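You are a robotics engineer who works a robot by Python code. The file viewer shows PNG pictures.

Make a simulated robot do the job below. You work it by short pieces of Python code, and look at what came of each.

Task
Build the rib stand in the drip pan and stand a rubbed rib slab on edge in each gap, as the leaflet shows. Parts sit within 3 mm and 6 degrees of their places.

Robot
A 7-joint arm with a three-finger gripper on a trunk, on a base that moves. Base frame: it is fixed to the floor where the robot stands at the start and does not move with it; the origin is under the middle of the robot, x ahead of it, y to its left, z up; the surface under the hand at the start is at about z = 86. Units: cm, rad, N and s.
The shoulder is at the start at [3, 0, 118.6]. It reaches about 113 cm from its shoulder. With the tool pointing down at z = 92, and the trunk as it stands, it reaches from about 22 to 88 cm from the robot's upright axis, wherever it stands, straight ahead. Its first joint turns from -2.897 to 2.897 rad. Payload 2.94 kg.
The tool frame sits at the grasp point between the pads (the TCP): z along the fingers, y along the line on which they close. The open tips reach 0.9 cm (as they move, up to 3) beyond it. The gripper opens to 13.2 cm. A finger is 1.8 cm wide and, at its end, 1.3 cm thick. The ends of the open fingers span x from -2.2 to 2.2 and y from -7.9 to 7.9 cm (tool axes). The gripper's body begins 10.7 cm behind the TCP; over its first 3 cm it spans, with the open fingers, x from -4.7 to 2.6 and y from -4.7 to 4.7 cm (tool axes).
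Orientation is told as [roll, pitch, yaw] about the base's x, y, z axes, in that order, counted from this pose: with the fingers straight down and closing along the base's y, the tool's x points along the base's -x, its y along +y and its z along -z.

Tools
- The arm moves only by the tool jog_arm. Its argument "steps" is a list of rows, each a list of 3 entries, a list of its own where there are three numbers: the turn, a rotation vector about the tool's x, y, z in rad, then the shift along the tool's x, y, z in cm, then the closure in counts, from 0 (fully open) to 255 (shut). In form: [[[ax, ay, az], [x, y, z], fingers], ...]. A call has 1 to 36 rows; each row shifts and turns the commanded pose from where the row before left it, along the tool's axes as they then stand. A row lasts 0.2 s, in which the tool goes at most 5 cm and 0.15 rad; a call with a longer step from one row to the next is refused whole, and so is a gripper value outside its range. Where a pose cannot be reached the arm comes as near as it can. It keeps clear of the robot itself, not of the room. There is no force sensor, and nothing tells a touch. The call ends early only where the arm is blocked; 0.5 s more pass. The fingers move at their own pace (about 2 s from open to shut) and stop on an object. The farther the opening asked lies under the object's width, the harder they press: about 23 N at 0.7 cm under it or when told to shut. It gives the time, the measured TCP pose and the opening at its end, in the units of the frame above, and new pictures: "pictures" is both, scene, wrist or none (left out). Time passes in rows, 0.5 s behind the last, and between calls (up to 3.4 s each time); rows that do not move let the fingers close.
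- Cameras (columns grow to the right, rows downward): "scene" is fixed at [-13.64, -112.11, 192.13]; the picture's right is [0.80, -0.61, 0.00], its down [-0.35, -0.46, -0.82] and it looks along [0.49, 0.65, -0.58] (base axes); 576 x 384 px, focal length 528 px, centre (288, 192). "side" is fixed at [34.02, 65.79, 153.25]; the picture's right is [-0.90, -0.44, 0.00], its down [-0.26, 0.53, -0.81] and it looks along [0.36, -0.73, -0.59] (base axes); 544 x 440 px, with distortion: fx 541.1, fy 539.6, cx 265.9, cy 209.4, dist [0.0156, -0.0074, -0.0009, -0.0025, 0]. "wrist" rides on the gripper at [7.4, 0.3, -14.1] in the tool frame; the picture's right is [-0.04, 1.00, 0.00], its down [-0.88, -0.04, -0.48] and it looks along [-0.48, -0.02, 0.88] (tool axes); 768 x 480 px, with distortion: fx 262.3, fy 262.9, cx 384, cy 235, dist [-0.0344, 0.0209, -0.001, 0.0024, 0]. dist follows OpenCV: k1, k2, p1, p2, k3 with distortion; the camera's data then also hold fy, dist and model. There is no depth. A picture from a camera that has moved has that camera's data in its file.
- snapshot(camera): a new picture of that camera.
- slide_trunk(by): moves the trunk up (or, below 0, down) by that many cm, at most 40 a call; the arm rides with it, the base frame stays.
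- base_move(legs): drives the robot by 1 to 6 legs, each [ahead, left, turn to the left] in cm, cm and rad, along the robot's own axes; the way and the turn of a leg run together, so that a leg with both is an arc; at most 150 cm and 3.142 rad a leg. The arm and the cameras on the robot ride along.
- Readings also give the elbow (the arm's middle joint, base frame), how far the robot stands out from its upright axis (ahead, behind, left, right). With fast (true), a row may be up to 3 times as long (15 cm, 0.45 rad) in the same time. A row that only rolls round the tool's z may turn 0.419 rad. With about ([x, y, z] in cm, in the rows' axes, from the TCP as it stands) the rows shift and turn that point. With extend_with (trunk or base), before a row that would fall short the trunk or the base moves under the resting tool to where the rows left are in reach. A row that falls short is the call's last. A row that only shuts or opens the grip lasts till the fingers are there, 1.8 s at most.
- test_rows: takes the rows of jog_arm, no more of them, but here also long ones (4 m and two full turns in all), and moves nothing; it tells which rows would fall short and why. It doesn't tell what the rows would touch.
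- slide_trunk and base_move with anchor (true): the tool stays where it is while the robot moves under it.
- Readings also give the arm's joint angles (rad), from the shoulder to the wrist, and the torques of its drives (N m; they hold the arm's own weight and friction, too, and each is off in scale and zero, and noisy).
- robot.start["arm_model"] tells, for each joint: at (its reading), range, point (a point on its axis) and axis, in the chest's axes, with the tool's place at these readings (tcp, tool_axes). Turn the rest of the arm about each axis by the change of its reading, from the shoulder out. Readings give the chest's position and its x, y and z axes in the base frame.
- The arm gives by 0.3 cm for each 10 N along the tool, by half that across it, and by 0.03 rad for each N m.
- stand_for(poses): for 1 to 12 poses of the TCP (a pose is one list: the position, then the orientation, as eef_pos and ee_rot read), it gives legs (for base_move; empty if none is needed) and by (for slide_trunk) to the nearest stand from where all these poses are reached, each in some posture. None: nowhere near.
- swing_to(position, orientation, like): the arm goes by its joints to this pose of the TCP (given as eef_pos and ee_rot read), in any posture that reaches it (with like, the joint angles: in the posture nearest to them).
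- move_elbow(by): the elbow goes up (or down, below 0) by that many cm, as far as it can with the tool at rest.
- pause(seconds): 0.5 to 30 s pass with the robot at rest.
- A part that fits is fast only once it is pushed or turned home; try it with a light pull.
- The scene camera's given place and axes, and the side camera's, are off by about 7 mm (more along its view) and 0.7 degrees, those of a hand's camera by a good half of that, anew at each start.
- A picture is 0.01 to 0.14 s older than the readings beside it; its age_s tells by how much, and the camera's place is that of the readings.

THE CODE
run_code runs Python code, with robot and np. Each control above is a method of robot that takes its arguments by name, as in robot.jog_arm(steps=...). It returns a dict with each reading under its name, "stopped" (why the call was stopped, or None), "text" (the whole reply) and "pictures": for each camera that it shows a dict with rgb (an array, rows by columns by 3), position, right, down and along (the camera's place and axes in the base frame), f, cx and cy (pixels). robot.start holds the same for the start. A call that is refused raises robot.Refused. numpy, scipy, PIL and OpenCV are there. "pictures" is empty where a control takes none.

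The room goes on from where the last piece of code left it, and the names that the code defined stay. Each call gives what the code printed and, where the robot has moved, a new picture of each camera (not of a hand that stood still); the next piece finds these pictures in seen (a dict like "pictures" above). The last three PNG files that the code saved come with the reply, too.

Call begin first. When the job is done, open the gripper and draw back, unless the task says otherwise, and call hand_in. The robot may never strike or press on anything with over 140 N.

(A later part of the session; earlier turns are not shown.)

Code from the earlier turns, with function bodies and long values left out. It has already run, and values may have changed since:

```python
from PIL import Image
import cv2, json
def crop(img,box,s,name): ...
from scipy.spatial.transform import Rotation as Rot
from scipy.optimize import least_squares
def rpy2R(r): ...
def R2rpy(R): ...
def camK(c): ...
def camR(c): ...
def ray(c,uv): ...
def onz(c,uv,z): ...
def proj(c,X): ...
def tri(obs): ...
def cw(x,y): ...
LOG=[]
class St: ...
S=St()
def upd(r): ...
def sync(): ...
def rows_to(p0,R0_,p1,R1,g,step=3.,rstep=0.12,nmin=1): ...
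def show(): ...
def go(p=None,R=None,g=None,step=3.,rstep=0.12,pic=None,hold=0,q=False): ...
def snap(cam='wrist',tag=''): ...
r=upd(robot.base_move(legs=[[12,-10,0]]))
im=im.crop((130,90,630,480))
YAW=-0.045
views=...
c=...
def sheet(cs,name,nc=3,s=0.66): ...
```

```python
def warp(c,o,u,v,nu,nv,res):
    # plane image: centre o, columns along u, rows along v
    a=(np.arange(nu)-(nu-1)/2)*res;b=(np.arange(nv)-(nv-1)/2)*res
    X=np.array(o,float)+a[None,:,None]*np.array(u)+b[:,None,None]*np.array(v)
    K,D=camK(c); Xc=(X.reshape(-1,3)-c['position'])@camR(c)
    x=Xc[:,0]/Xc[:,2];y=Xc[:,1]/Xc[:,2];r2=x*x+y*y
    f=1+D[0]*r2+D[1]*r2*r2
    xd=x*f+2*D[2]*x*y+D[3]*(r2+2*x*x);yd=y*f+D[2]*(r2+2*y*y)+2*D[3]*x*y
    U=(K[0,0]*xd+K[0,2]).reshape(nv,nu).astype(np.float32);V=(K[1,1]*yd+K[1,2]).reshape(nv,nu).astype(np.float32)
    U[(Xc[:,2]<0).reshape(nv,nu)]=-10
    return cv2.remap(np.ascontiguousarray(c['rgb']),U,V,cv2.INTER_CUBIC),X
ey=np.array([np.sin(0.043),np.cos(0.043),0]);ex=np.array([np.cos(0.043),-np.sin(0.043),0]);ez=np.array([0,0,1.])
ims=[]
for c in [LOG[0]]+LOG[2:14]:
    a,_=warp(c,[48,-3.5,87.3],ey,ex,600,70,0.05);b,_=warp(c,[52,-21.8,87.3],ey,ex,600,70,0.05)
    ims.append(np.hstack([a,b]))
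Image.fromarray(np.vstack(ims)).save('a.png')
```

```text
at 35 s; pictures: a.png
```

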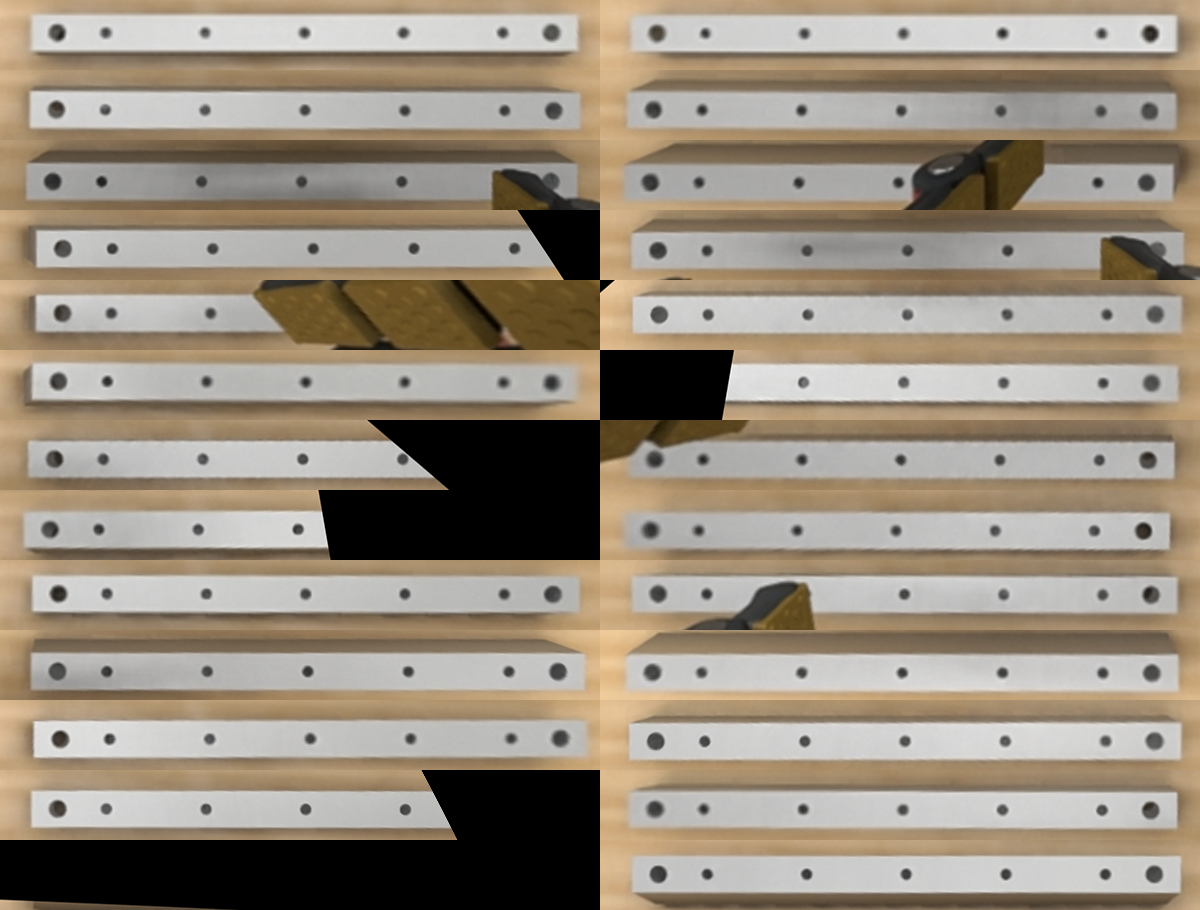

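```python
from scipy import ndimage as ndi
def hole(c,X,big,sr=0.6):
    res=0.02;n=111
    im,G=warp(c,X,ey,ex,n,n,res); im=im.astype(float); g=im.mean(2)
    rad=0.44 if big else 0.28
    yy,xx=np.mgrid[:n,:n]; 
    k=int(0.85/res);ky,kx=np.mgrid[-k:k+1,-k:k+1];kr=np.hypot(kx,ky)*res
    ker=(kr<rad)*-1./(kr<rad).sum()+((kr>rad+.08)&(kr<rad+.3))*1./((kr>rad+.08)&(kr<rad+.3)).sum()
    sc_=cv2.filter2D(g,-1,ker,borderType=cv2.BORDER_REPLICATE); sc_[np.hypot(xx-n//2,yy-n//2)*res>sr]=-1e9
    j,i=np.unravel_index(sc_.argmax(),g.shape)
    X1=G[j,i]
    im,G=warp(c,X1,ey,ex,n,n,res); im=im.astype(float); g=im.mean(2)
    rr=np.hypot(xx-n//2,yy-n//2)*res
    ring=(rr>rad+.17)&(rr<rad+.3)
    bg=np.median(g[ring]); sat=(im.max(2)-im.min(2))[ring]
    if bg<90 or np.percentile(g[ring],2)<0.78*bg or np.percentile(sat,97)>28: return None
    fg=np.percentile(g[rr<rad*.7],80)
    if fg>0.8*bg: return None
    wt=np.clip((bg*0.93-g)/(bg*0.93-fg),0,1)*(rr<rad+.2)
    Xc=(G*wt[...,None]).sum((0,1))/wt.sum()
    return proj(c,Xc)[0],2*np.sqrt(wt.sum()*res*res/np.pi),Xc
HS=np.array([-12.4,-9.95,-4.975,0,4.975,9.95,12.4])
cal=[LOG[0]]+LOG[2:14]
pts=[np.array([47.95,-3.3,87.3])+h*ey for h in HS]+[np.array([51.97,-21.7,87.3])+h*ey for h in HS]
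obs=[];dia={}
for ci,c in enumerate(cal):
    for k,X in enumerate(pts):
        h=hole(c,X,k%7 in(0,6))
        if h is not None: obs.append((ci,k,h[0])); dia.setdefault(k%7 in(0,6),[]).append(h[1])
print(len(obs),{k:np.median(v) for k,v in dia.items()})
T0=np.mean([c['R'].T@(c['position']-c['p']) for c in LOG],0)
RC0=Rot.from_matrix([c['R'].T@camR(c) for c in LOG]).mean().as_matrix()
print(T0,np.std([c['R'].T@(c['position']-c['p']) for c in LOG],0),np.std([Rot.from_matrix(RC0.T@c['R'].T@camR(c)).as_rotvec() for c in LOG],0)*1000)
def mk(c,pos,Rm):
    d=dict(c);d['position']=pos;d['right'],d['down'],d['along']=Rm.T;return d
def BA(mode,sp=0.07,sr=0.002):
    n=len(cal)
    def cams(x):
        out=[]
        for i,c in enumerate(cal):
            Rt=camR(c)@RC0.T
            pt={'cam':c['position']-Rt@T0,'read':c['p'],'avg':(c['position']-Rt@T0+c['p'])/2}[mode]
            e=x[6+42+6*i:6+42+6*i+6]
            Rt=Rot.from_rotvec(e[3:]).as_matrix()@Rt
            out.append(mk(c,pt+e[:3]+Rt@(T0+x[:3]),Rt@Rot.from_rotvec(x[3:6]).as_matrix()@RC0))
        return out
    def f(x):
        cs=cams(x);X=x[6:48].reshape(-1,3)
        pr=[proj(c,X) for c in cs]
        r=[(pr[ci][k]-uv)/0.12 for ci,k,uv in obs]
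        e=x[48:].reshape(-1,6)
        return np.r_[np.ravel(r),(e[:,:3]/sp).ravel(),(e[:,3:]/sr).ravel(),x[:3]/0.4,x[3:6]/0.01]
    s=least_squares(f,np.r_[np.zeros(6),np.ravel(pts),np.zeros(6*n)],loss='soft_l1',f_scale=2)
    x=s.x;C=np.linalg.inv(s.jac.T@s.jac)
    print(mode,'cost',s.cost,'he',x[:3],x[3:6]*1000,'sd',np.sqrt(np.diag(C))[:6],'px rms',np.std(s.fun[:2*len(obs)])*.12,'e rms',x[48:].reshape(-1,6).std(0)*[1,1,1,1e3,1e3,1e3])
    return x
for m in('cam','read','avg'): x=BA(m)
print(x[6:48].reshape(-1,3)); print(x[48:].reshape(-1,6)*[1,1,1,1e3,1e3,1e3])
```

```text
153 {True: np.float64(0.833215508295615), False: np.float64(0.5261087085113394)}
[  7.243   0.296 -14.03 ] [0.066 0.089 0.065] [1.7   1.223 1.423]
cam cost 33.646323702064315 he [ 0.288 -0.229 -0.034] [ 0.124 -6.989 -0.925] sd [0.051 0.058 0.115 0.002 0.001 0.002] px rms 0.045515440829917486 e rms [0.05  0.044 0.052 0.603 0.869 0.8  ]
read cost 29.948594205474265 he [ 0.346 -0.209 -0.046] [ 0.329 -6.918  0.898] sd [0.05  0.058 0.109 0.002 0.001 0.002] px rms 0.045894400040362514 e rms [0.027 0.039 0.047 0.505 0.672 0.808]
avg cost 27.786160021298237 he [ 0.316 -0.218 -0.043] [ 0.206 -6.95  -0.043] sd [0.048 0.056 0.108 0.002 0.001 0.002] px rms 0.04561340171230076 e rms [0.027 0.026 0.037 0.522 0.742 0.797]
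[[ 47.462 -15.777  87.923]
 [ 47.566 -13.383  87.947]
 [ 47.779  -8.501  87.932]
 [ 47.99   -3.615  87.936]
 [ 48.202   1.272  87.934]
 [ 48.413   6.159  87.934]
 [ 48.518   8.558  87.922]
 [ 51.429 -33.87   87.911]
 [ 51.536 -31.474  87.92 ]
 [ 51.753 -26.599  87.915]
 [ 51.965 -21.709  87.925]
 [ 52.18  -16.825  87.922]
 [ 52.395 -11.939  87.924]
 [ 52.498  -9.55   87.919]]
[[ 0.009 -0.021 -0.006 -0.487 -0.196 -0.096]
 [-0.025  0.049 -0.049  0.17   0.525  1.824]
 [-0.007  0.019 -0.02  -0.002 -0.187 -0.246]
 [ 0.018 -0.051 -0.033 -0.379  0.049 -1.274]
 [ 0.034 -0.025 -0.026 -0.627 -0.484 -0.659]
 [-0.025  0.002 -0.034  0.753  1.145  1.178]
 [ 0.013 -0.01   0.041 -0.389 -0.467 -0.413]
 [-0.017 -0.013  0.034  0.17   0.659 -0.022]
 [ 0.054  0.015  0.029 -0.445 -0.575  0.598]
 [ 0.022  0.043 -0.024  0.373 -1.571  0.335]
 [-0.024 -0.001 -0.018 -0.04   0.458  0.461]
 [-0.007  0.004  0.038  1.276  0.359 -0.547]
 [-0.043 -0.009  0.078 -0.181  1.246 -0.548]]
at 35 s; pictures: none, as the robot has not moved
```

```python
HE=x[:6].copy(); RAILPTS=x[6:48].reshape(2,7,3).copy()
TC=T0+HE[:3]; RC=Rot.from_rotvec(HE[3:]).as_matrix()@RC0
def fix(c):
    Ra=camR(c)@RC0.T; Rt=Rot.from_matrix([Ra,c['R']]).mean().as_matrix()
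    pt=(c['position']-Rt@T0+c['p'])/2
    d=mk(c,pt+Rt@TC,Rt@RC); d['tp']=pt; d['tR']=Rt; return d
def look(tag=''):
    return fix(snap('wrist',tag))
def intool(c): return mk(c,TC,RC)
PV=[]
for p,o in [([73,-19,96],[0,0,YAW]),([73,-9,94],[0,0.1,YAW]),([72,-29,94],[0,0.1,YAW]),([72,-22,98],[0,0.1,YAW+1.57]),([70,-14,97],[0,0.1,YAW-1.57]),([72,-27,95],[0,0.0,YAW-1.57]),([69,-13,96],[0,0.0,YAW+1.57])]:
    if abs(o[2]-R2rpy(S.cR)[2])>0.5 and 0: pass
    if len(PV) in (3,4,6): 
        go([66,-19,103],q=True); go([66,-19,103],[0,0,YAW],q=True); go([66,-19,103],o,q=True)
    go(p,o,hold=1); PV.append(look('pins'))
sheet(PV,'a.png',2,1)
```

```text
t 35.7 pos [ 73.07 -19.21  96.31] rpy [0.004, 0.004, -0.037] w 13.2 | err [ 0.07 -0.21  0.31] [0.004 0.004 0.008]
t 37.2 pos [73.18 -8.96 94.29] rpy [-0.004, 0.101, -0.039] w 13.2 | err [0.18 0.04 0.29] [-0.004  0.001  0.006]
t 39.6 pos [ 72.09 -28.84  94.24] rpy [-0.002, 0.101, -0.039] w 13.2 | err [0.09 0.16 0.24] [-0.002  0.001  0.006]
t 47.5 pos [ 72.01 -22.1   98.48] rpy [0.002, 0.095, 1.528] w 13.2 | err [ 0.01 -0.1   0.48] [0.005 0.002 0.003]
t 56.5 pos [ 70.09 -13.78  96.9 ] rpy [-0.004, 0.099, -1.614] w 13.2 | err [ 0.09  0.22 -0.1 ] [-0.001  0.004  0.001]
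t 58.2 pos [ 72.01 -26.88  95.11] rpy [-0.007, 0.006, -1.61] w 13.2 | err [0.01 0.12 0.11] [0.006 0.007 0.005]
t 68.3 pos [ 69.06 -12.9   96.15] rpy [0.0, -0.001, 1.531] w 13.2 | err [0.06 0.1  0.15] [ 0.001 -0.     0.006]
at 68 s; pictures: scene, wrist, side, a.png
```

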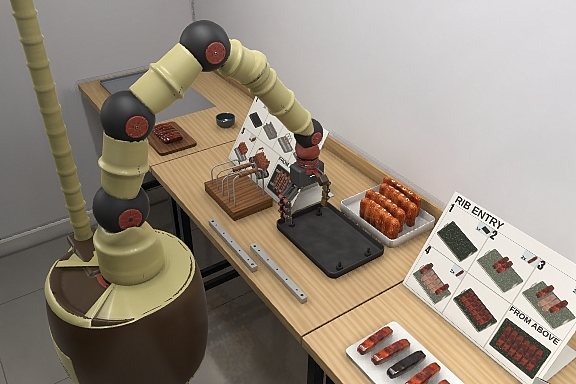

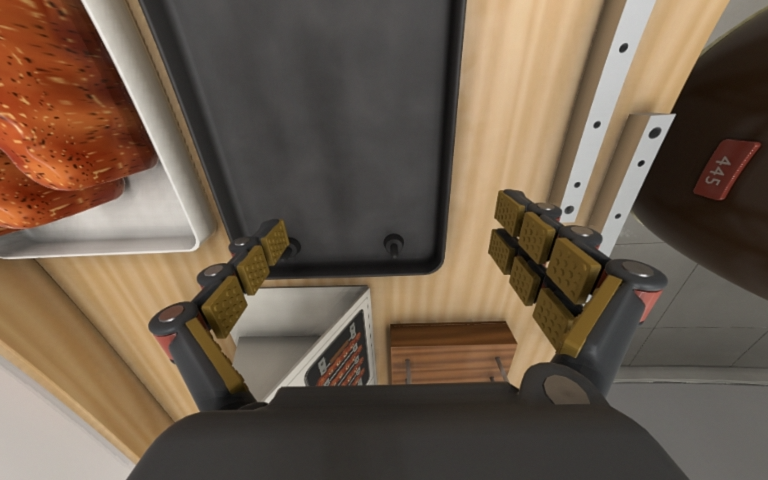

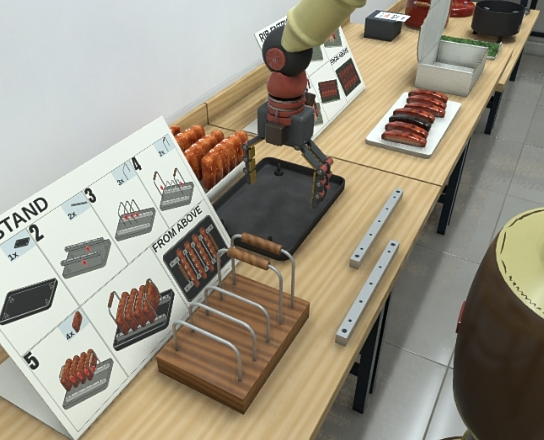

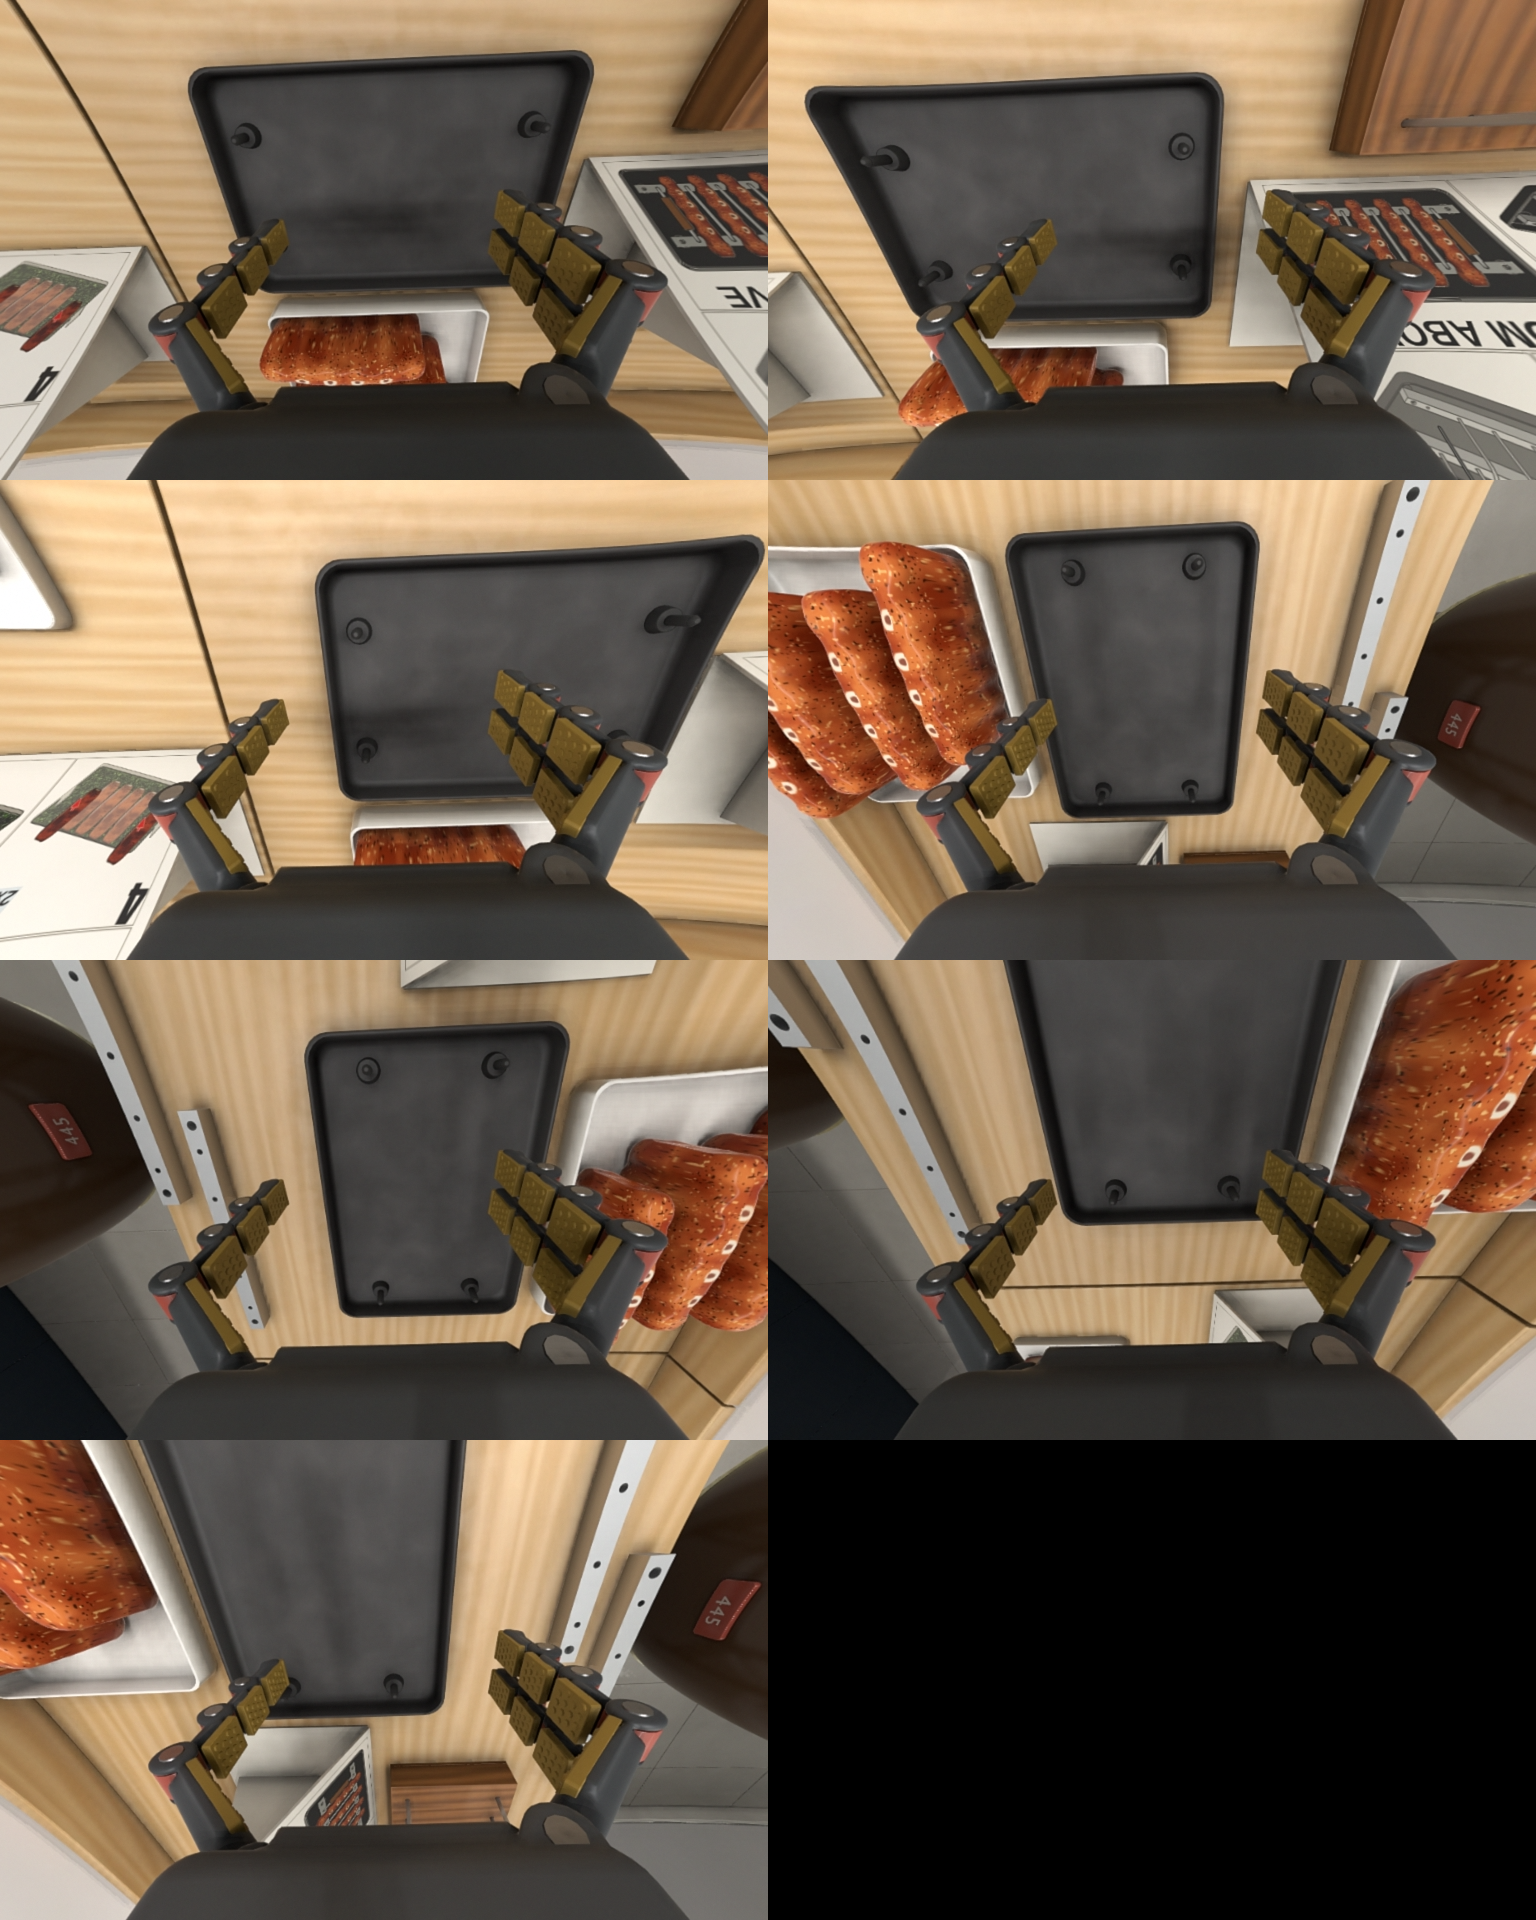

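```python
def enh(im,lo=15,hi=110):
    return (np.clip((im.astype(float)-lo)/(hi-lo),0,1)*255).astype(np.uint8)
pinuv={0:{0:(246,136),1:(531,125)},1:{0:(894-768,158),1:(1181-768,146),2:(937-768,272),3:(1180-768,265)},2:{0:(358,151),1:(658,140),2:(366,268)},3:{0:(1194-768,87),2:(1072-768,93),1:(1190-768,308),3:(1103-768,311)},4:{1:(368,110),3:(495,105),0:(380,330),2:(470,327)}}
PIN=[]
for k in range(4):
    X,e=tri([(PV[v],d[k]) for v,d in pinuv.items() if k in d]);PIN.append(X);print(X,np.round(e,1).tolist())
PIN=np.array(PIN)
X_=np.array([1.,0,0]);Y_=np.array([0,1.,0])
rows=[]
for k in range(4):
    rows.append(np.hstack([enh(warp(c,[PIN[k][0],PIN[k][1],86.5],Y_,X_,260,260,0.025)[0]) for c in PV[:6]]))
Image.fromarray(np.vstack(rows)).save('a.png')
```

```text
[ 67.827 -30.956  86.552] [[0.5, -0.3], [-1.2, -0.1], [0.2, 0.1], [0.5, -0.5], [0.6, -0.4]]
[68.956 -6.483 86.365] [[-0.3, -0.6], [0.7, 0.2], [2.2, -0.3], [-0.3, -0.8], [0.3, 0.6]]
[ 78.813 -31.452  86.686] [[1.4, -0.8], [0.4, 0.5], [0.3, -0.4], [0.3, 1.0]]
[79.916 -7.034 86.639] [[0.5, -0.1], [0.2, -0.1], [0.4, 0.6]]
at 68 s; pictures: a.png
```

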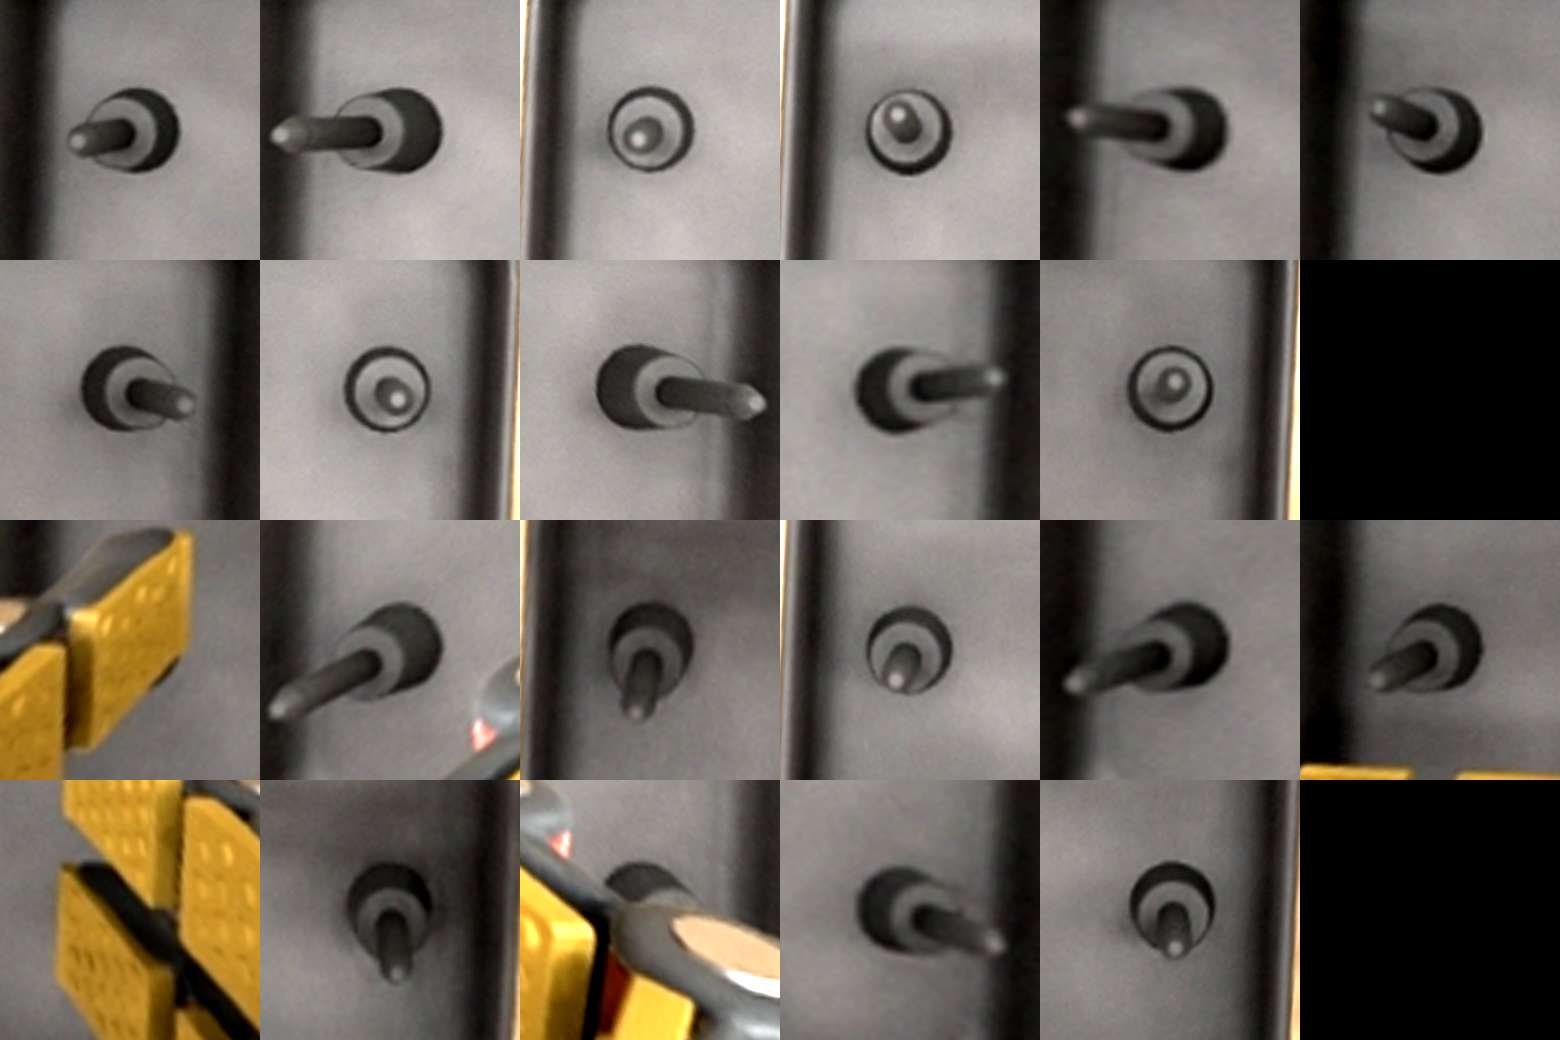

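```python
tips={0:{0:(77,141),1:(25,134),2:(118,139),3:(118,114),4:(40,118),5:(80,107)},1:{0:(185,144),1:(137,139),2:(232,143),3:(214,118),4:(135,122)},2:{1:(22,189),2:(116,192),3:(117,161),4:(35,164),5:(80,162)},3:{1:(137,193),3:(215,165),4:(134,168)}}
tobs=[]
for k,d in tips.items():
    for v,(i,j) in d.items():
        im,G=warp(PV[v],[PIN[k][0],PIN[k][1],86.5],Y_,X_,260,260,0.025)
        g=ndi.gaussian_filter(im.astype(float).mean(2),3); sub=g[j-5:j+6,i-5:i+6]
        jj,ii=np.unravel_index(sub.argmax(),sub.shape)
        if jj in(0,10) or ii in(0,10): jj=ii=5
        tobs.append((v,k,proj(PV[v],G[j-5+jj,i-5+ii])[0]))
def pert(c,e):
    Rm=Rot.from_rotvec(e[3:]).as_matrix(); d=mk(c,c['tp']+e[:3]+Rm@(c['position']-c['tp']),Rm@camR(c)); d['tp']=c['tp']+e[:3]; d['tR']=Rm@c['tR']; return d
def BA2(cs,obs,X0,spx=0.3,extra=None):
    n=len(cs);m=len(X0)
    def f(x):
        X=x[:3*m].reshape(-1,3);e=x[3*m:].reshape(-1,6);pr=[proj(pert(c,ee),X) for c,ee in zip(cs,e)]
        r=np.ravel([(pr[v][k]-uv)/spx for v,k,uv in obs])
        return np.r_[r,(e[:,:3]/0.04).ravel(),(e[:,3:]/0.0012).ravel(),extra(X) if extra else []]
    s=least_squares(f,np.r_[np.ravel(X0),np.zeros(6*n)],loss='soft_l1',f_scale=2)
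    print('px rms',np.std(s.fun[:2*len(obs)])*spx)
    return s.x[:3*m].reshape(-1,3),s.x[3*m:].reshape(-1,6)
TIP,e=BA2(PV[:6],tobs,PIN+[0,0,3.5]);print(TIP);print(e*[1,1,1,1e3,1e3,1e3])
for a,b in[(0,1),(2,3),(0,2),(1,3)]:
    d=TIP[b]-TIP[a];print(np.linalg.norm(d),np.arctan2(d[0],d[1]))
rows=[]
for z in (86.0,86.4,87.4,87.7):
    ims=[]
    for c in PV[:6]:
        im=enh(warp(c,[TIP[0][0],TIP[0][1],z],Y_,X_,260,260,0.025)[0])
        cv2.circle(im,(130,130),int((1.05 if z<87 else 0.85)/0.025),(255,0,0),1);ims.append(im)
    rows.append(np.hstack(ims))
Image.fromarray(np.vstack(rows)).save('a.png')
```

```text
px rms 0.08243303513028492
[[ 67.833 -30.954  88.864]
 [ 68.937  -6.505  88.912]
 [ 78.871 -31.463  88.856]
 [ 79.938  -7.001  88.929]]
[[-0.024 -0.008 -0.006 -0.096  0.132 -0.085]
 [-0.026  0.035 -0.026  0.362  0.06   0.024]
 [-0.005  0.003 -0.019  0.045  0.138 -0.36 ]
 [-0.     0.041 -0.008  0.552  0.011 -0.212]
 [ 0.037 -0.029  0.044 -0.569 -0.38   0.317]
 [ 0.019 -0.04   0.018 -0.272 -0.115  0.09 ]]
24.473703500676873 0.045130484734123184
24.485595779098393 0.043594707285714955
11.049546704809446 1.6169395326796647
11.011946615655033 1.6158712604907661
at 68 s; pictures: a.png
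```

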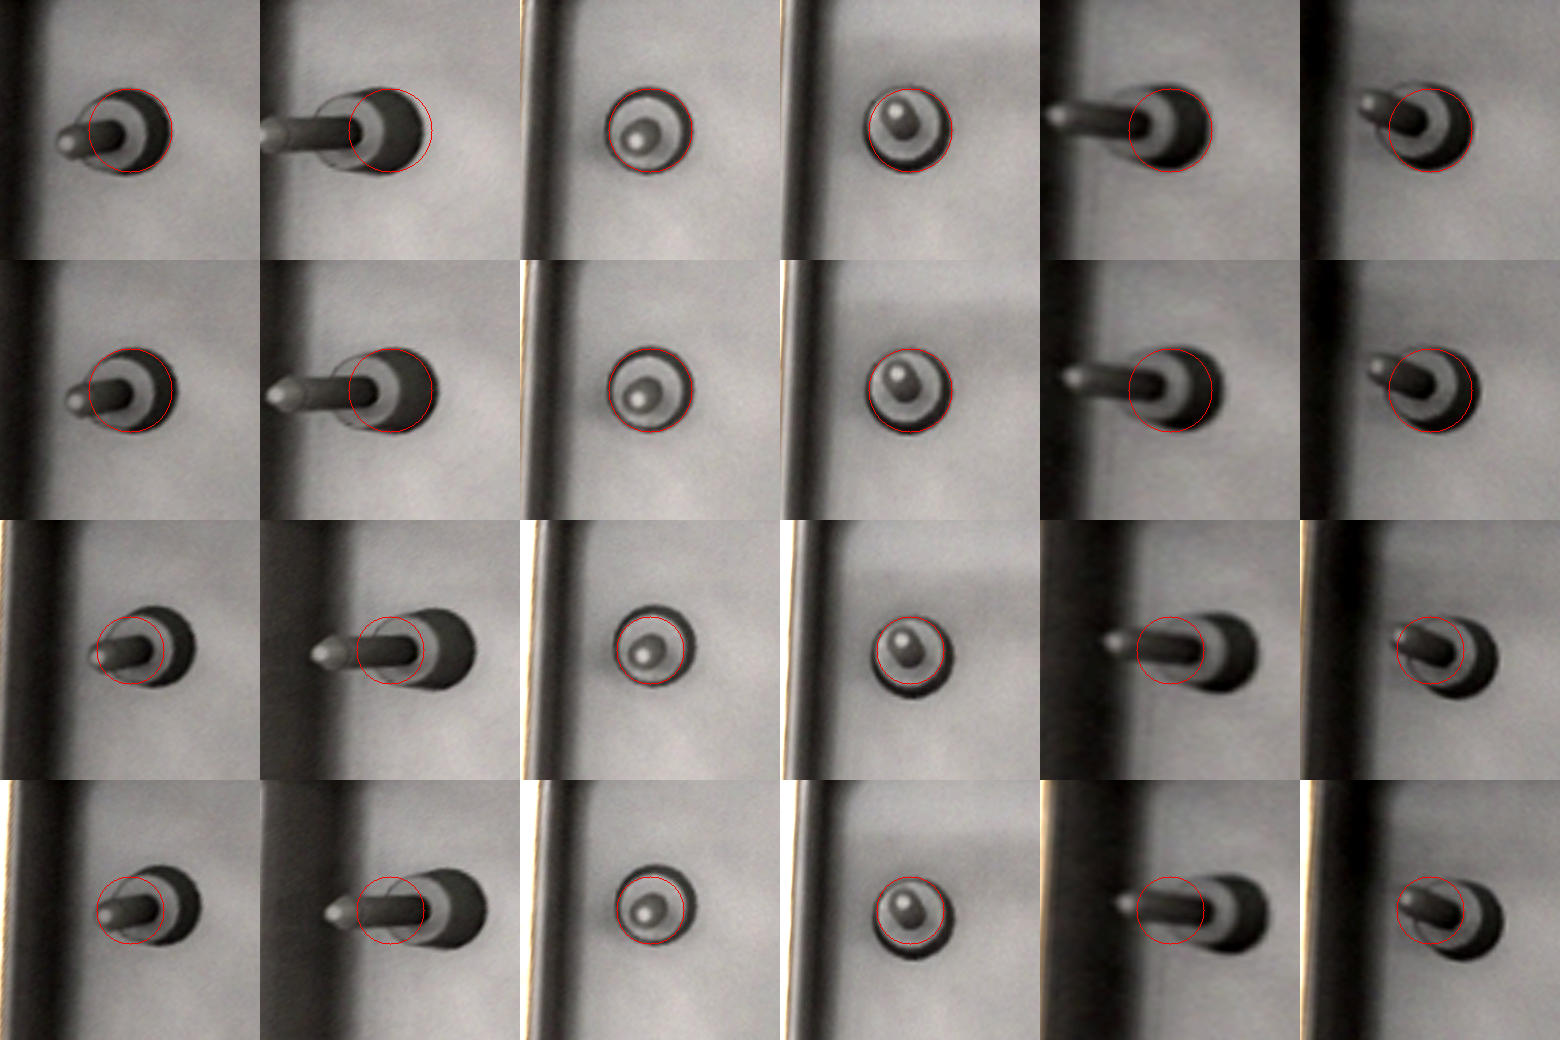

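```python
cal=[LOG[0]]+LOG[2:15]+[LOG[c['i']] for c in PV]
idx={c['i']:j for j,c in enumerate(cal)}
obs=[]
for ci,c in enumerate(cal):
    cf=fix(c)
    for k,X in enumerate(RAILPTS.reshape(-1,3)):
        h=hole(cf,X,k%7 in(0,6),0.3)
        if h is not None: obs.append((ci,k,h[0]))
obs+=[(idx[PV[v]['i']],14+k,uv) for v,k,uv in tobs]
X0=np.r_[RAILPTS.reshape(-1,3),TIP];m=len(X0);n=len(cal);print(len(obs))
base=[fix(c) for c in cal]
def cams(x):
    out=[]
    for i,c in enumerate(base):
        e=x[6+3*m+6*i:][:6];Rt=Rot.from_rotvec(e[3:]).as_matrix()@c['tR']
        out.append(mk(c,c['tp']+e[:3]+Rt@(T0+x[:3]),Rt@Rot.from_rotvec(x[3:6]).as_matrix()@RC0))
    return out
def f(x):
    cs=cams(x);X=x[6:6+3*m].reshape(-1,3);pr=[proj(c,X) for c in cs]
    r=[(pr[ci][k]-uv)/(0.08 if k<14 else 0.2) for ci,k,uv in obs];e=x[6+3*m:].reshape(-1,6)
    L=[np.linalg.norm(X[a]-X[b]) for a,b in[(0,6),(7,13),(14,15),(16,17)]]
    return np.r_[np.ravel(r),(e[:,:3]/0.04).ravel(),(e[:,3:]/0.0012).ravel(),x[:3]/0.4,x[3:6]/0.01,(L-np.mean(L))/0.02,(X[14:,2]-X[14:,2].mean())/0.02]
s_=least_squares(f,np.r_[HE,X0.ravel(),np.zeros(6*n)],loss='soft_l1',f_scale=2);x=s_.x
C=np.linalg.inv(s_.jac.T@s_.jac)
print('he',x[:3],x[3:6]*1e3,np.sqrt(np.diag(C))[:6]);XX=x[6:6+3*m].reshape(-1,3);print(XX);print([np.linalg.norm(XX[a]-XX[b]) for a,b in[(0,6),(7,13),(14,15),(16,17),(14,16),(15,17)]])
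print(x[6+3*m:].reshape(-1,6)*[1,1,1,1e3,1e3,1e3])
CS=cams(x)
# side face of rail 2 as seen from the near side
ims=[warp(CS[j],XX[10]-ex*0.9-ez*1,ey,-ez,1200,160,0.025)[0] for j in(2,9)]+[warp(CS[12],XX[10]+ex*0.9-ez*1,ey,-ez,1200,160,0.025)[0]]
Image.fromarray(np.vstack(ims)).save('a.png')
```

```text
198
he [ 0.318 -0.182 -0.085] [ 1.036 -7.28   1.931] [0.02  0.02  0.062 0.001 0.001 0.001]
[[ 47.464 -15.78   87.947]
 [ 47.575 -13.385  87.957]
 [ 47.796  -8.499  87.949]
 [ 48.018  -3.609  87.944]
 [ 48.239   1.279  87.945]
 [ 48.459   6.17   87.94 ]
 [ 48.57    8.571  87.926]
 [ 51.401 -33.901  87.943]
 [ 51.513 -31.505  87.949]
 [ 51.739 -26.62   87.944]
 [ 51.962 -21.728  87.945]
 [ 52.186 -16.84   87.942]
 [ 52.412 -11.949  87.941]
 [ 52.519  -9.558  87.93 ]
 [ 67.817 -30.868  89.02 ]
 [ 68.954  -6.512  89.021]
 [ 78.8   -31.389  89.02 ]
 [ 79.932  -7.022  89.029]]
[np.float64(24.37619522818091), np.float64(24.3684013541201), np.float64(24.382548472686768), np.float64(24.393240574568907), np.float64(10.995689684907), np.float64(10.989989530906946)]
[[ 0.025 -0.012  0.005 -0.1   -0.521  0.983]
 [-0.021  0.047 -0.047  0.541  0.434  1.172]
 [ 0.009  0.017 -0.032 -1.185 -0.199  0.577]
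 [-0.011 -0.068 -0.033  0.016  0.252 -1.417]
 [ 0.013 -0.046 -0.021 -0.937 -0.159 -1.048]
 [-0.012 -0.013 -0.029  0.374  0.829  1.456]
 [-0.014 -0.001  0.033  0.069 -0.021  0.332]
 [-0.007 -0.     0.028  0.294  0.453 -0.748]
 [ 0.039  0.001  0.035 -0.237 -0.421 -0.706]
 [ 0.027  0.034 -0.027 -0.585 -1.388  0.777]
 [-0.018 -0.008 -0.022 -0.553  0.279 -0.159]
 [-0.011 -0.018  0.049  1.311  0.42   0.068]
 [-0.013 -0.045  0.067 -0.605  0.839 -0.535]
 [-0.    -0.     0.    -0.     0.     0.   ]
 [-0.022  0.01   0.     0.082  0.14   0.278]
 [-0.018  0.027 -0.02   0.066 -0.079  0.256]
 [-0.017  0.061 -0.012  0.563  0.271  0.004]
 [-0.019  0.094 -0.026  0.81   0.376 -0.37 ]
 [ 0.034 -0.031  0.09   0.211 -0.282  0.783]
 [ 0.003 -0.022  0.018 -0.439 -0.072 -0.95 ]
 [ 0.042 -0.003 -0.014 -0.227 -0.355 -0.934]]
at 68 s; pictures: a.png
```

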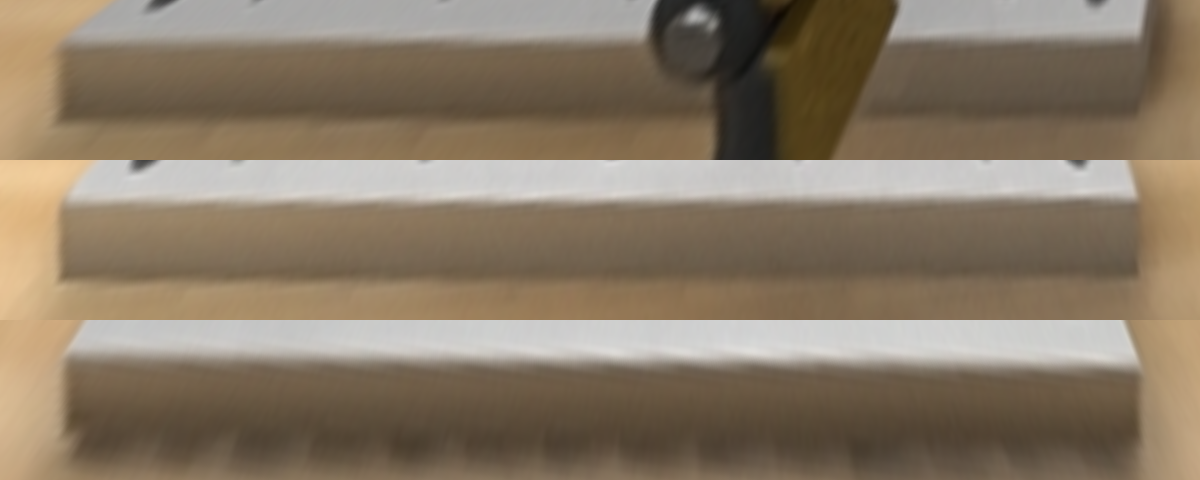

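```python
HE=x[:6].copy(); TC=T0+HE[:3]; RC=Rot.from_rotvec(HE[3:]).as_matrix()@RC0
RAILPTS=XX[:14].reshape(2,7,3).copy(); TIP=XX[14:].copy()
YAW=-0.046; ey=np.array([-np.sin(YAW),np.cos(YAW),0]); ex=np.array([np.cos(YAW),np.sin(YAW),0])
go([58,-12,102],q=True); go([56,-10,100],[0,0,YAW+np.pi/2])
def grip(g,n=1,q=False):
    S.g=g; r=upd(robot.jog_arm(steps=[[[0,0,0],[0,0,0],g]]*n))
    if not q: show()
    return r
GV=[];GS=[]
for g in (0,80,130,160,180,200,215,230,255):
    grip(g,2); GV.append(look('g%d'%g)); GS.append(snap('side'))
sheet(GV,'a.png',3,0.66)
u=proj(GS[0],S.p)[0].astype(int);print(u)
Image.fromarray(np.vstack([np.hstack([cv2.resize(c['rgb'][u[1]-75:u[1]+35,u[0]-60:u[0]+60],None,fx=4,fy=4,interpolation=cv2.INTER_CUBIC) for c in GS[i:i+3]]) for i in(0,3,6)])).save('b.png')
```

```text
t 70.6 pos [ 56.    -9.91 100.11] rpy [-0.002, 0.001, 1.531] w 13.2 | err [0.   0.09 0.11] [-0.001 -0.002  0.006]
t 71.1 pos [ 56.01  -9.96 100.13] rpy [0.001, 0.0, 1.53] w 13.2 | err [0.01 0.04 0.13] [0.    0.001 0.005]
t 72.5 pos [ 55.95  -9.93 100.13] rpy [0.002, 0.001, 1.53] w 9.02 | err [-0.05  0.07  0.13] [-0.001  0.002  0.005]
t 73.7 pos [ 56.    -9.92 100.08] rpy [0.003, 0.003, 1.53] w 6.5 | err [0.   0.08 0.08] [-0.003  0.003  0.005]
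t 74.7 pos [ 55.98  -9.92 100.12] rpy [0.001, 0.001, 1.53] w 4.92 | err [-0.02  0.08  0.12] [-0.001  0.001  0.005]
t 75.7 pos [ 55.98  -9.97 100.1 ] rpy [0.003, 0.001, 1.53] w 3.93 | err [-0.02  0.03  0.1 ] [-0.001  0.003  0.005]
t 76.7 pos [ 55.93  -9.98 100.13] rpy [0.003, 0.003, 1.53] w 2.82 | err [-0.07  0.02  0.13] [-0.003  0.003  0.005]
t 77.7 pos [ 55.96  -9.92 100.19] rpy [0.0, -0.004, 1.531] w 2.12 | err [-0.04  0.08  0.19] [ 0.004 -0.     0.006]
t 78.7 pos [ 55.96 -10.02 100.18] rpy [0.0, -0.002, 1.531] w 1.34 | err [-0.04 -0.02  0.18] [ 0.002 -0.     0.006]
t 80.1 pos [55.99 -9.92 99.99] rpy [0.001, -0.002, 1.531] w 0.0 | err [-0.01  0.08 -0.01] [0.002 0.001 0.006]
[344 194]
at 80 s; pictures: scene, wrist, side, a.png, b.png
```

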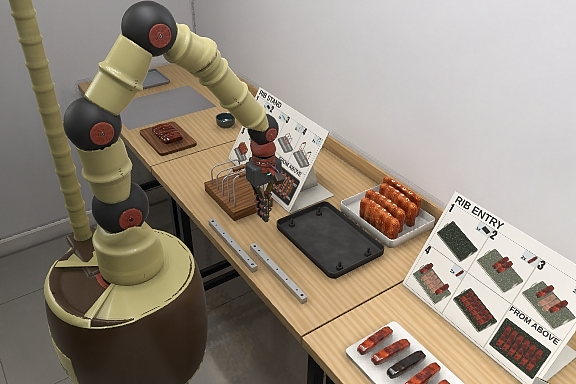

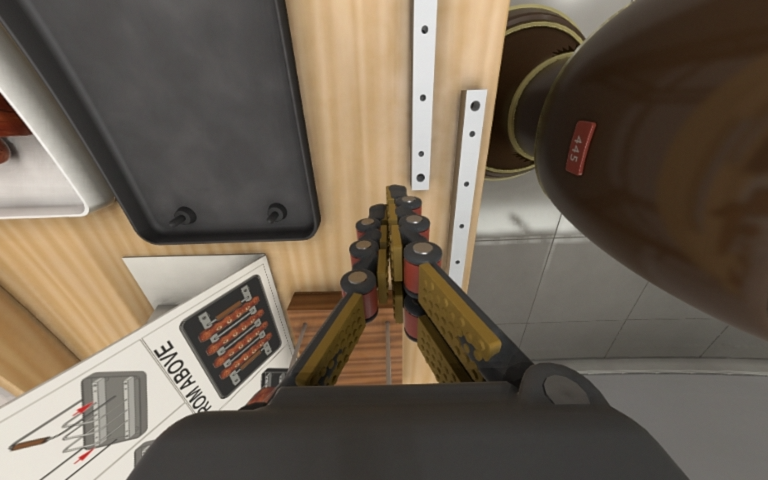

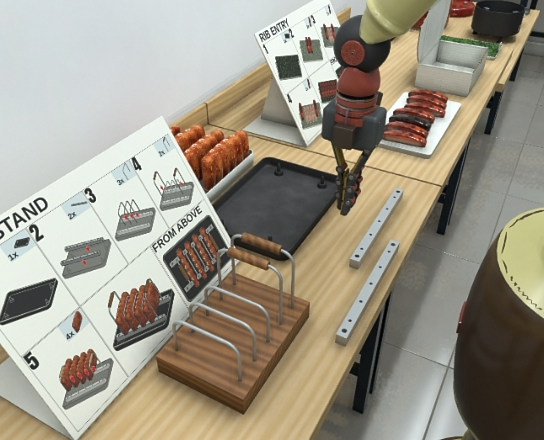

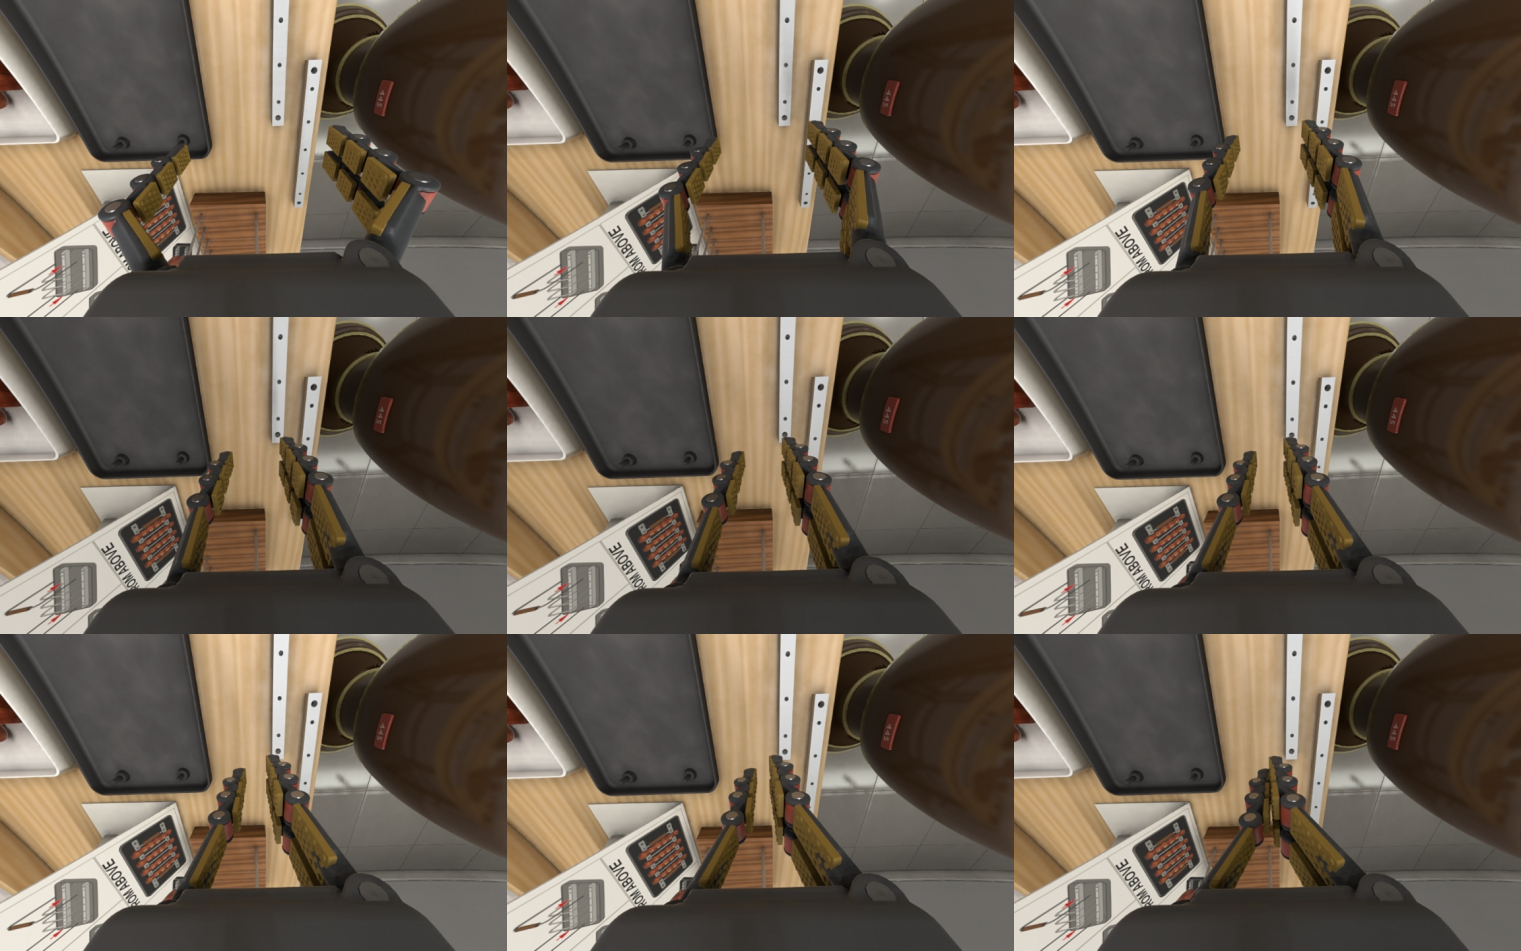

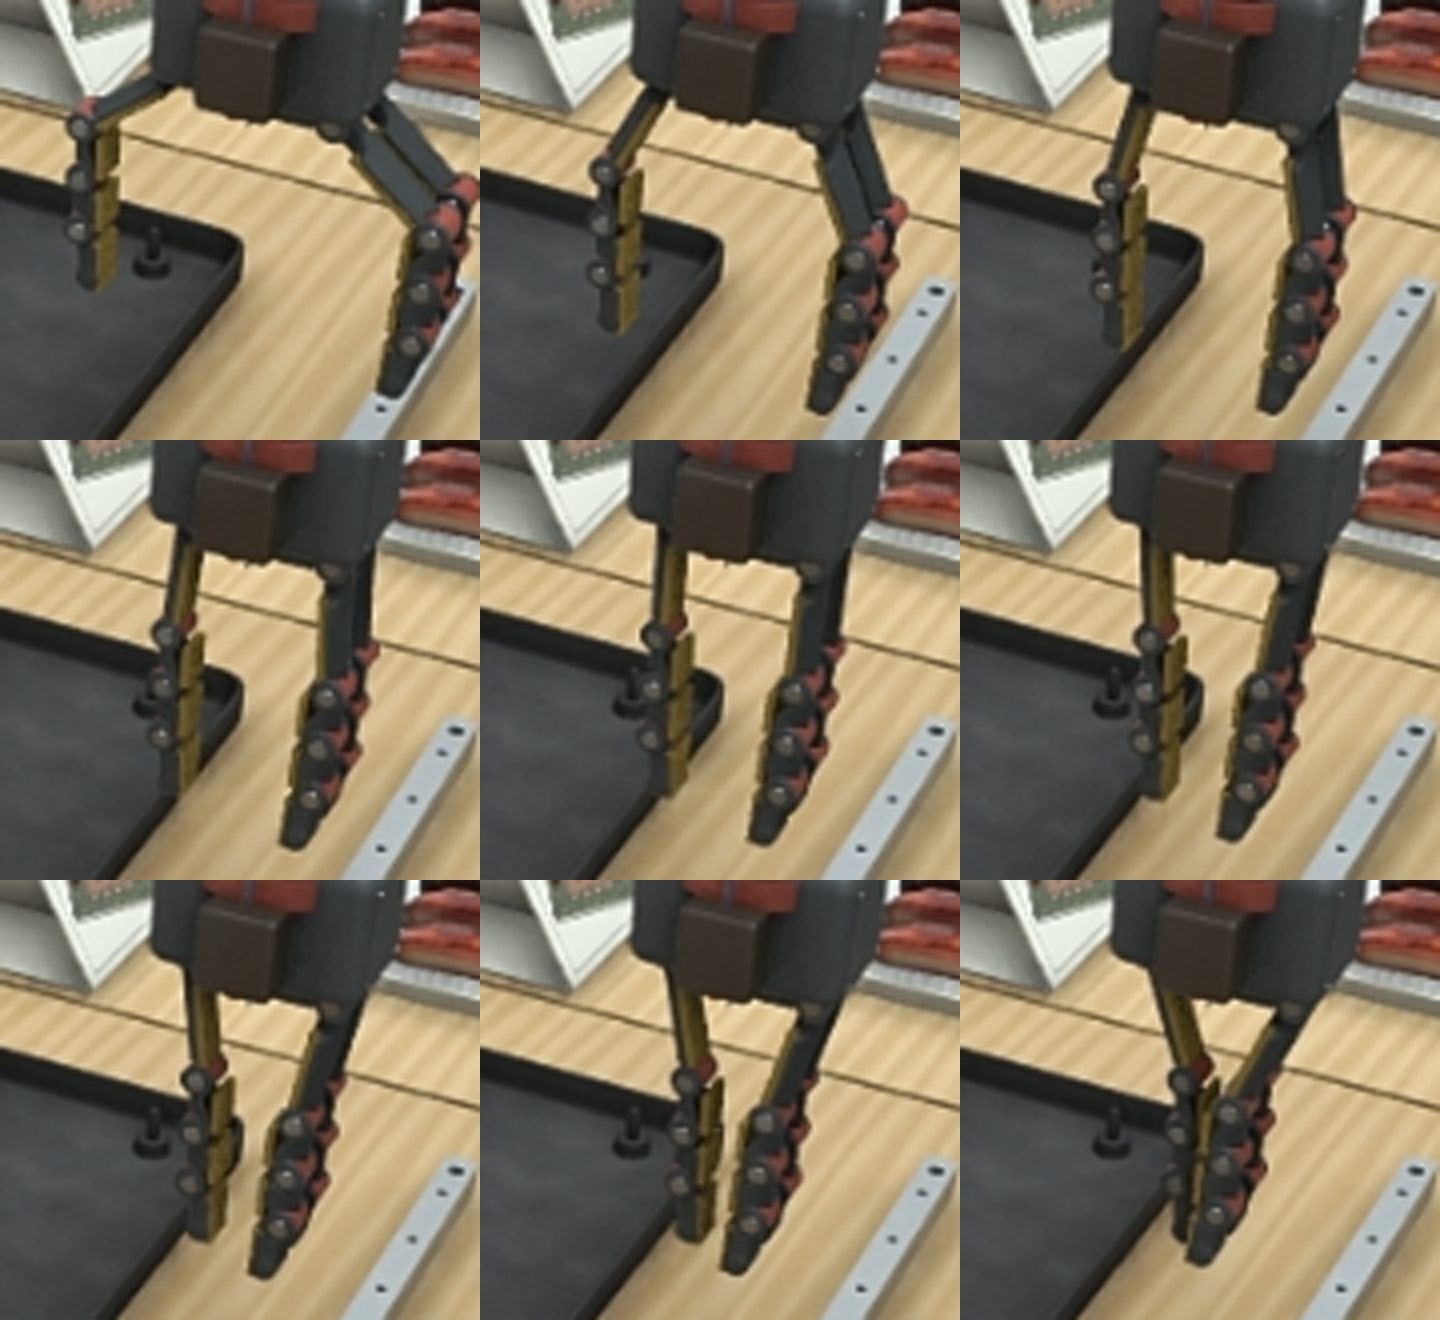

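```python
ims=[]
for c in GV:
    t=intool(c); 
    im,_=warp(t,[2.2,c['w']/2,1],Y_,ez,200,400,0.02)
    for z in range(-2,5): cv2.line(im,(0,int(199.5+(z-1)/0.02)),(15,int(199.5+(z-1)/0.02)),(255,0,0),1); cv2.putText(im,str(z),(17,int(204+(z-1)/0.02)),0,0.4,(255,0,0))
    cv2.line(im,(100,0),(100,400),(0,255,0),1)
    im2,_=warp(t,[0.9,-c['w']/2,1],Y_,ez,200,400,0.02);cv2.line(im2,(100,0),(100,400),(0,255,0),1)
    for z in range(-2,5): cv2.line(im2,(185,int(199.5+(z-1)/0.02)),(200,int(199.5+(z-1)/0.02)),(255,0,0),1)
    ims.append(np.vstack([im,im2]))
Image.fromarray(np.hstack(ims)).save('a.png')
```

```text
at 80 s; pictures: a.png
```

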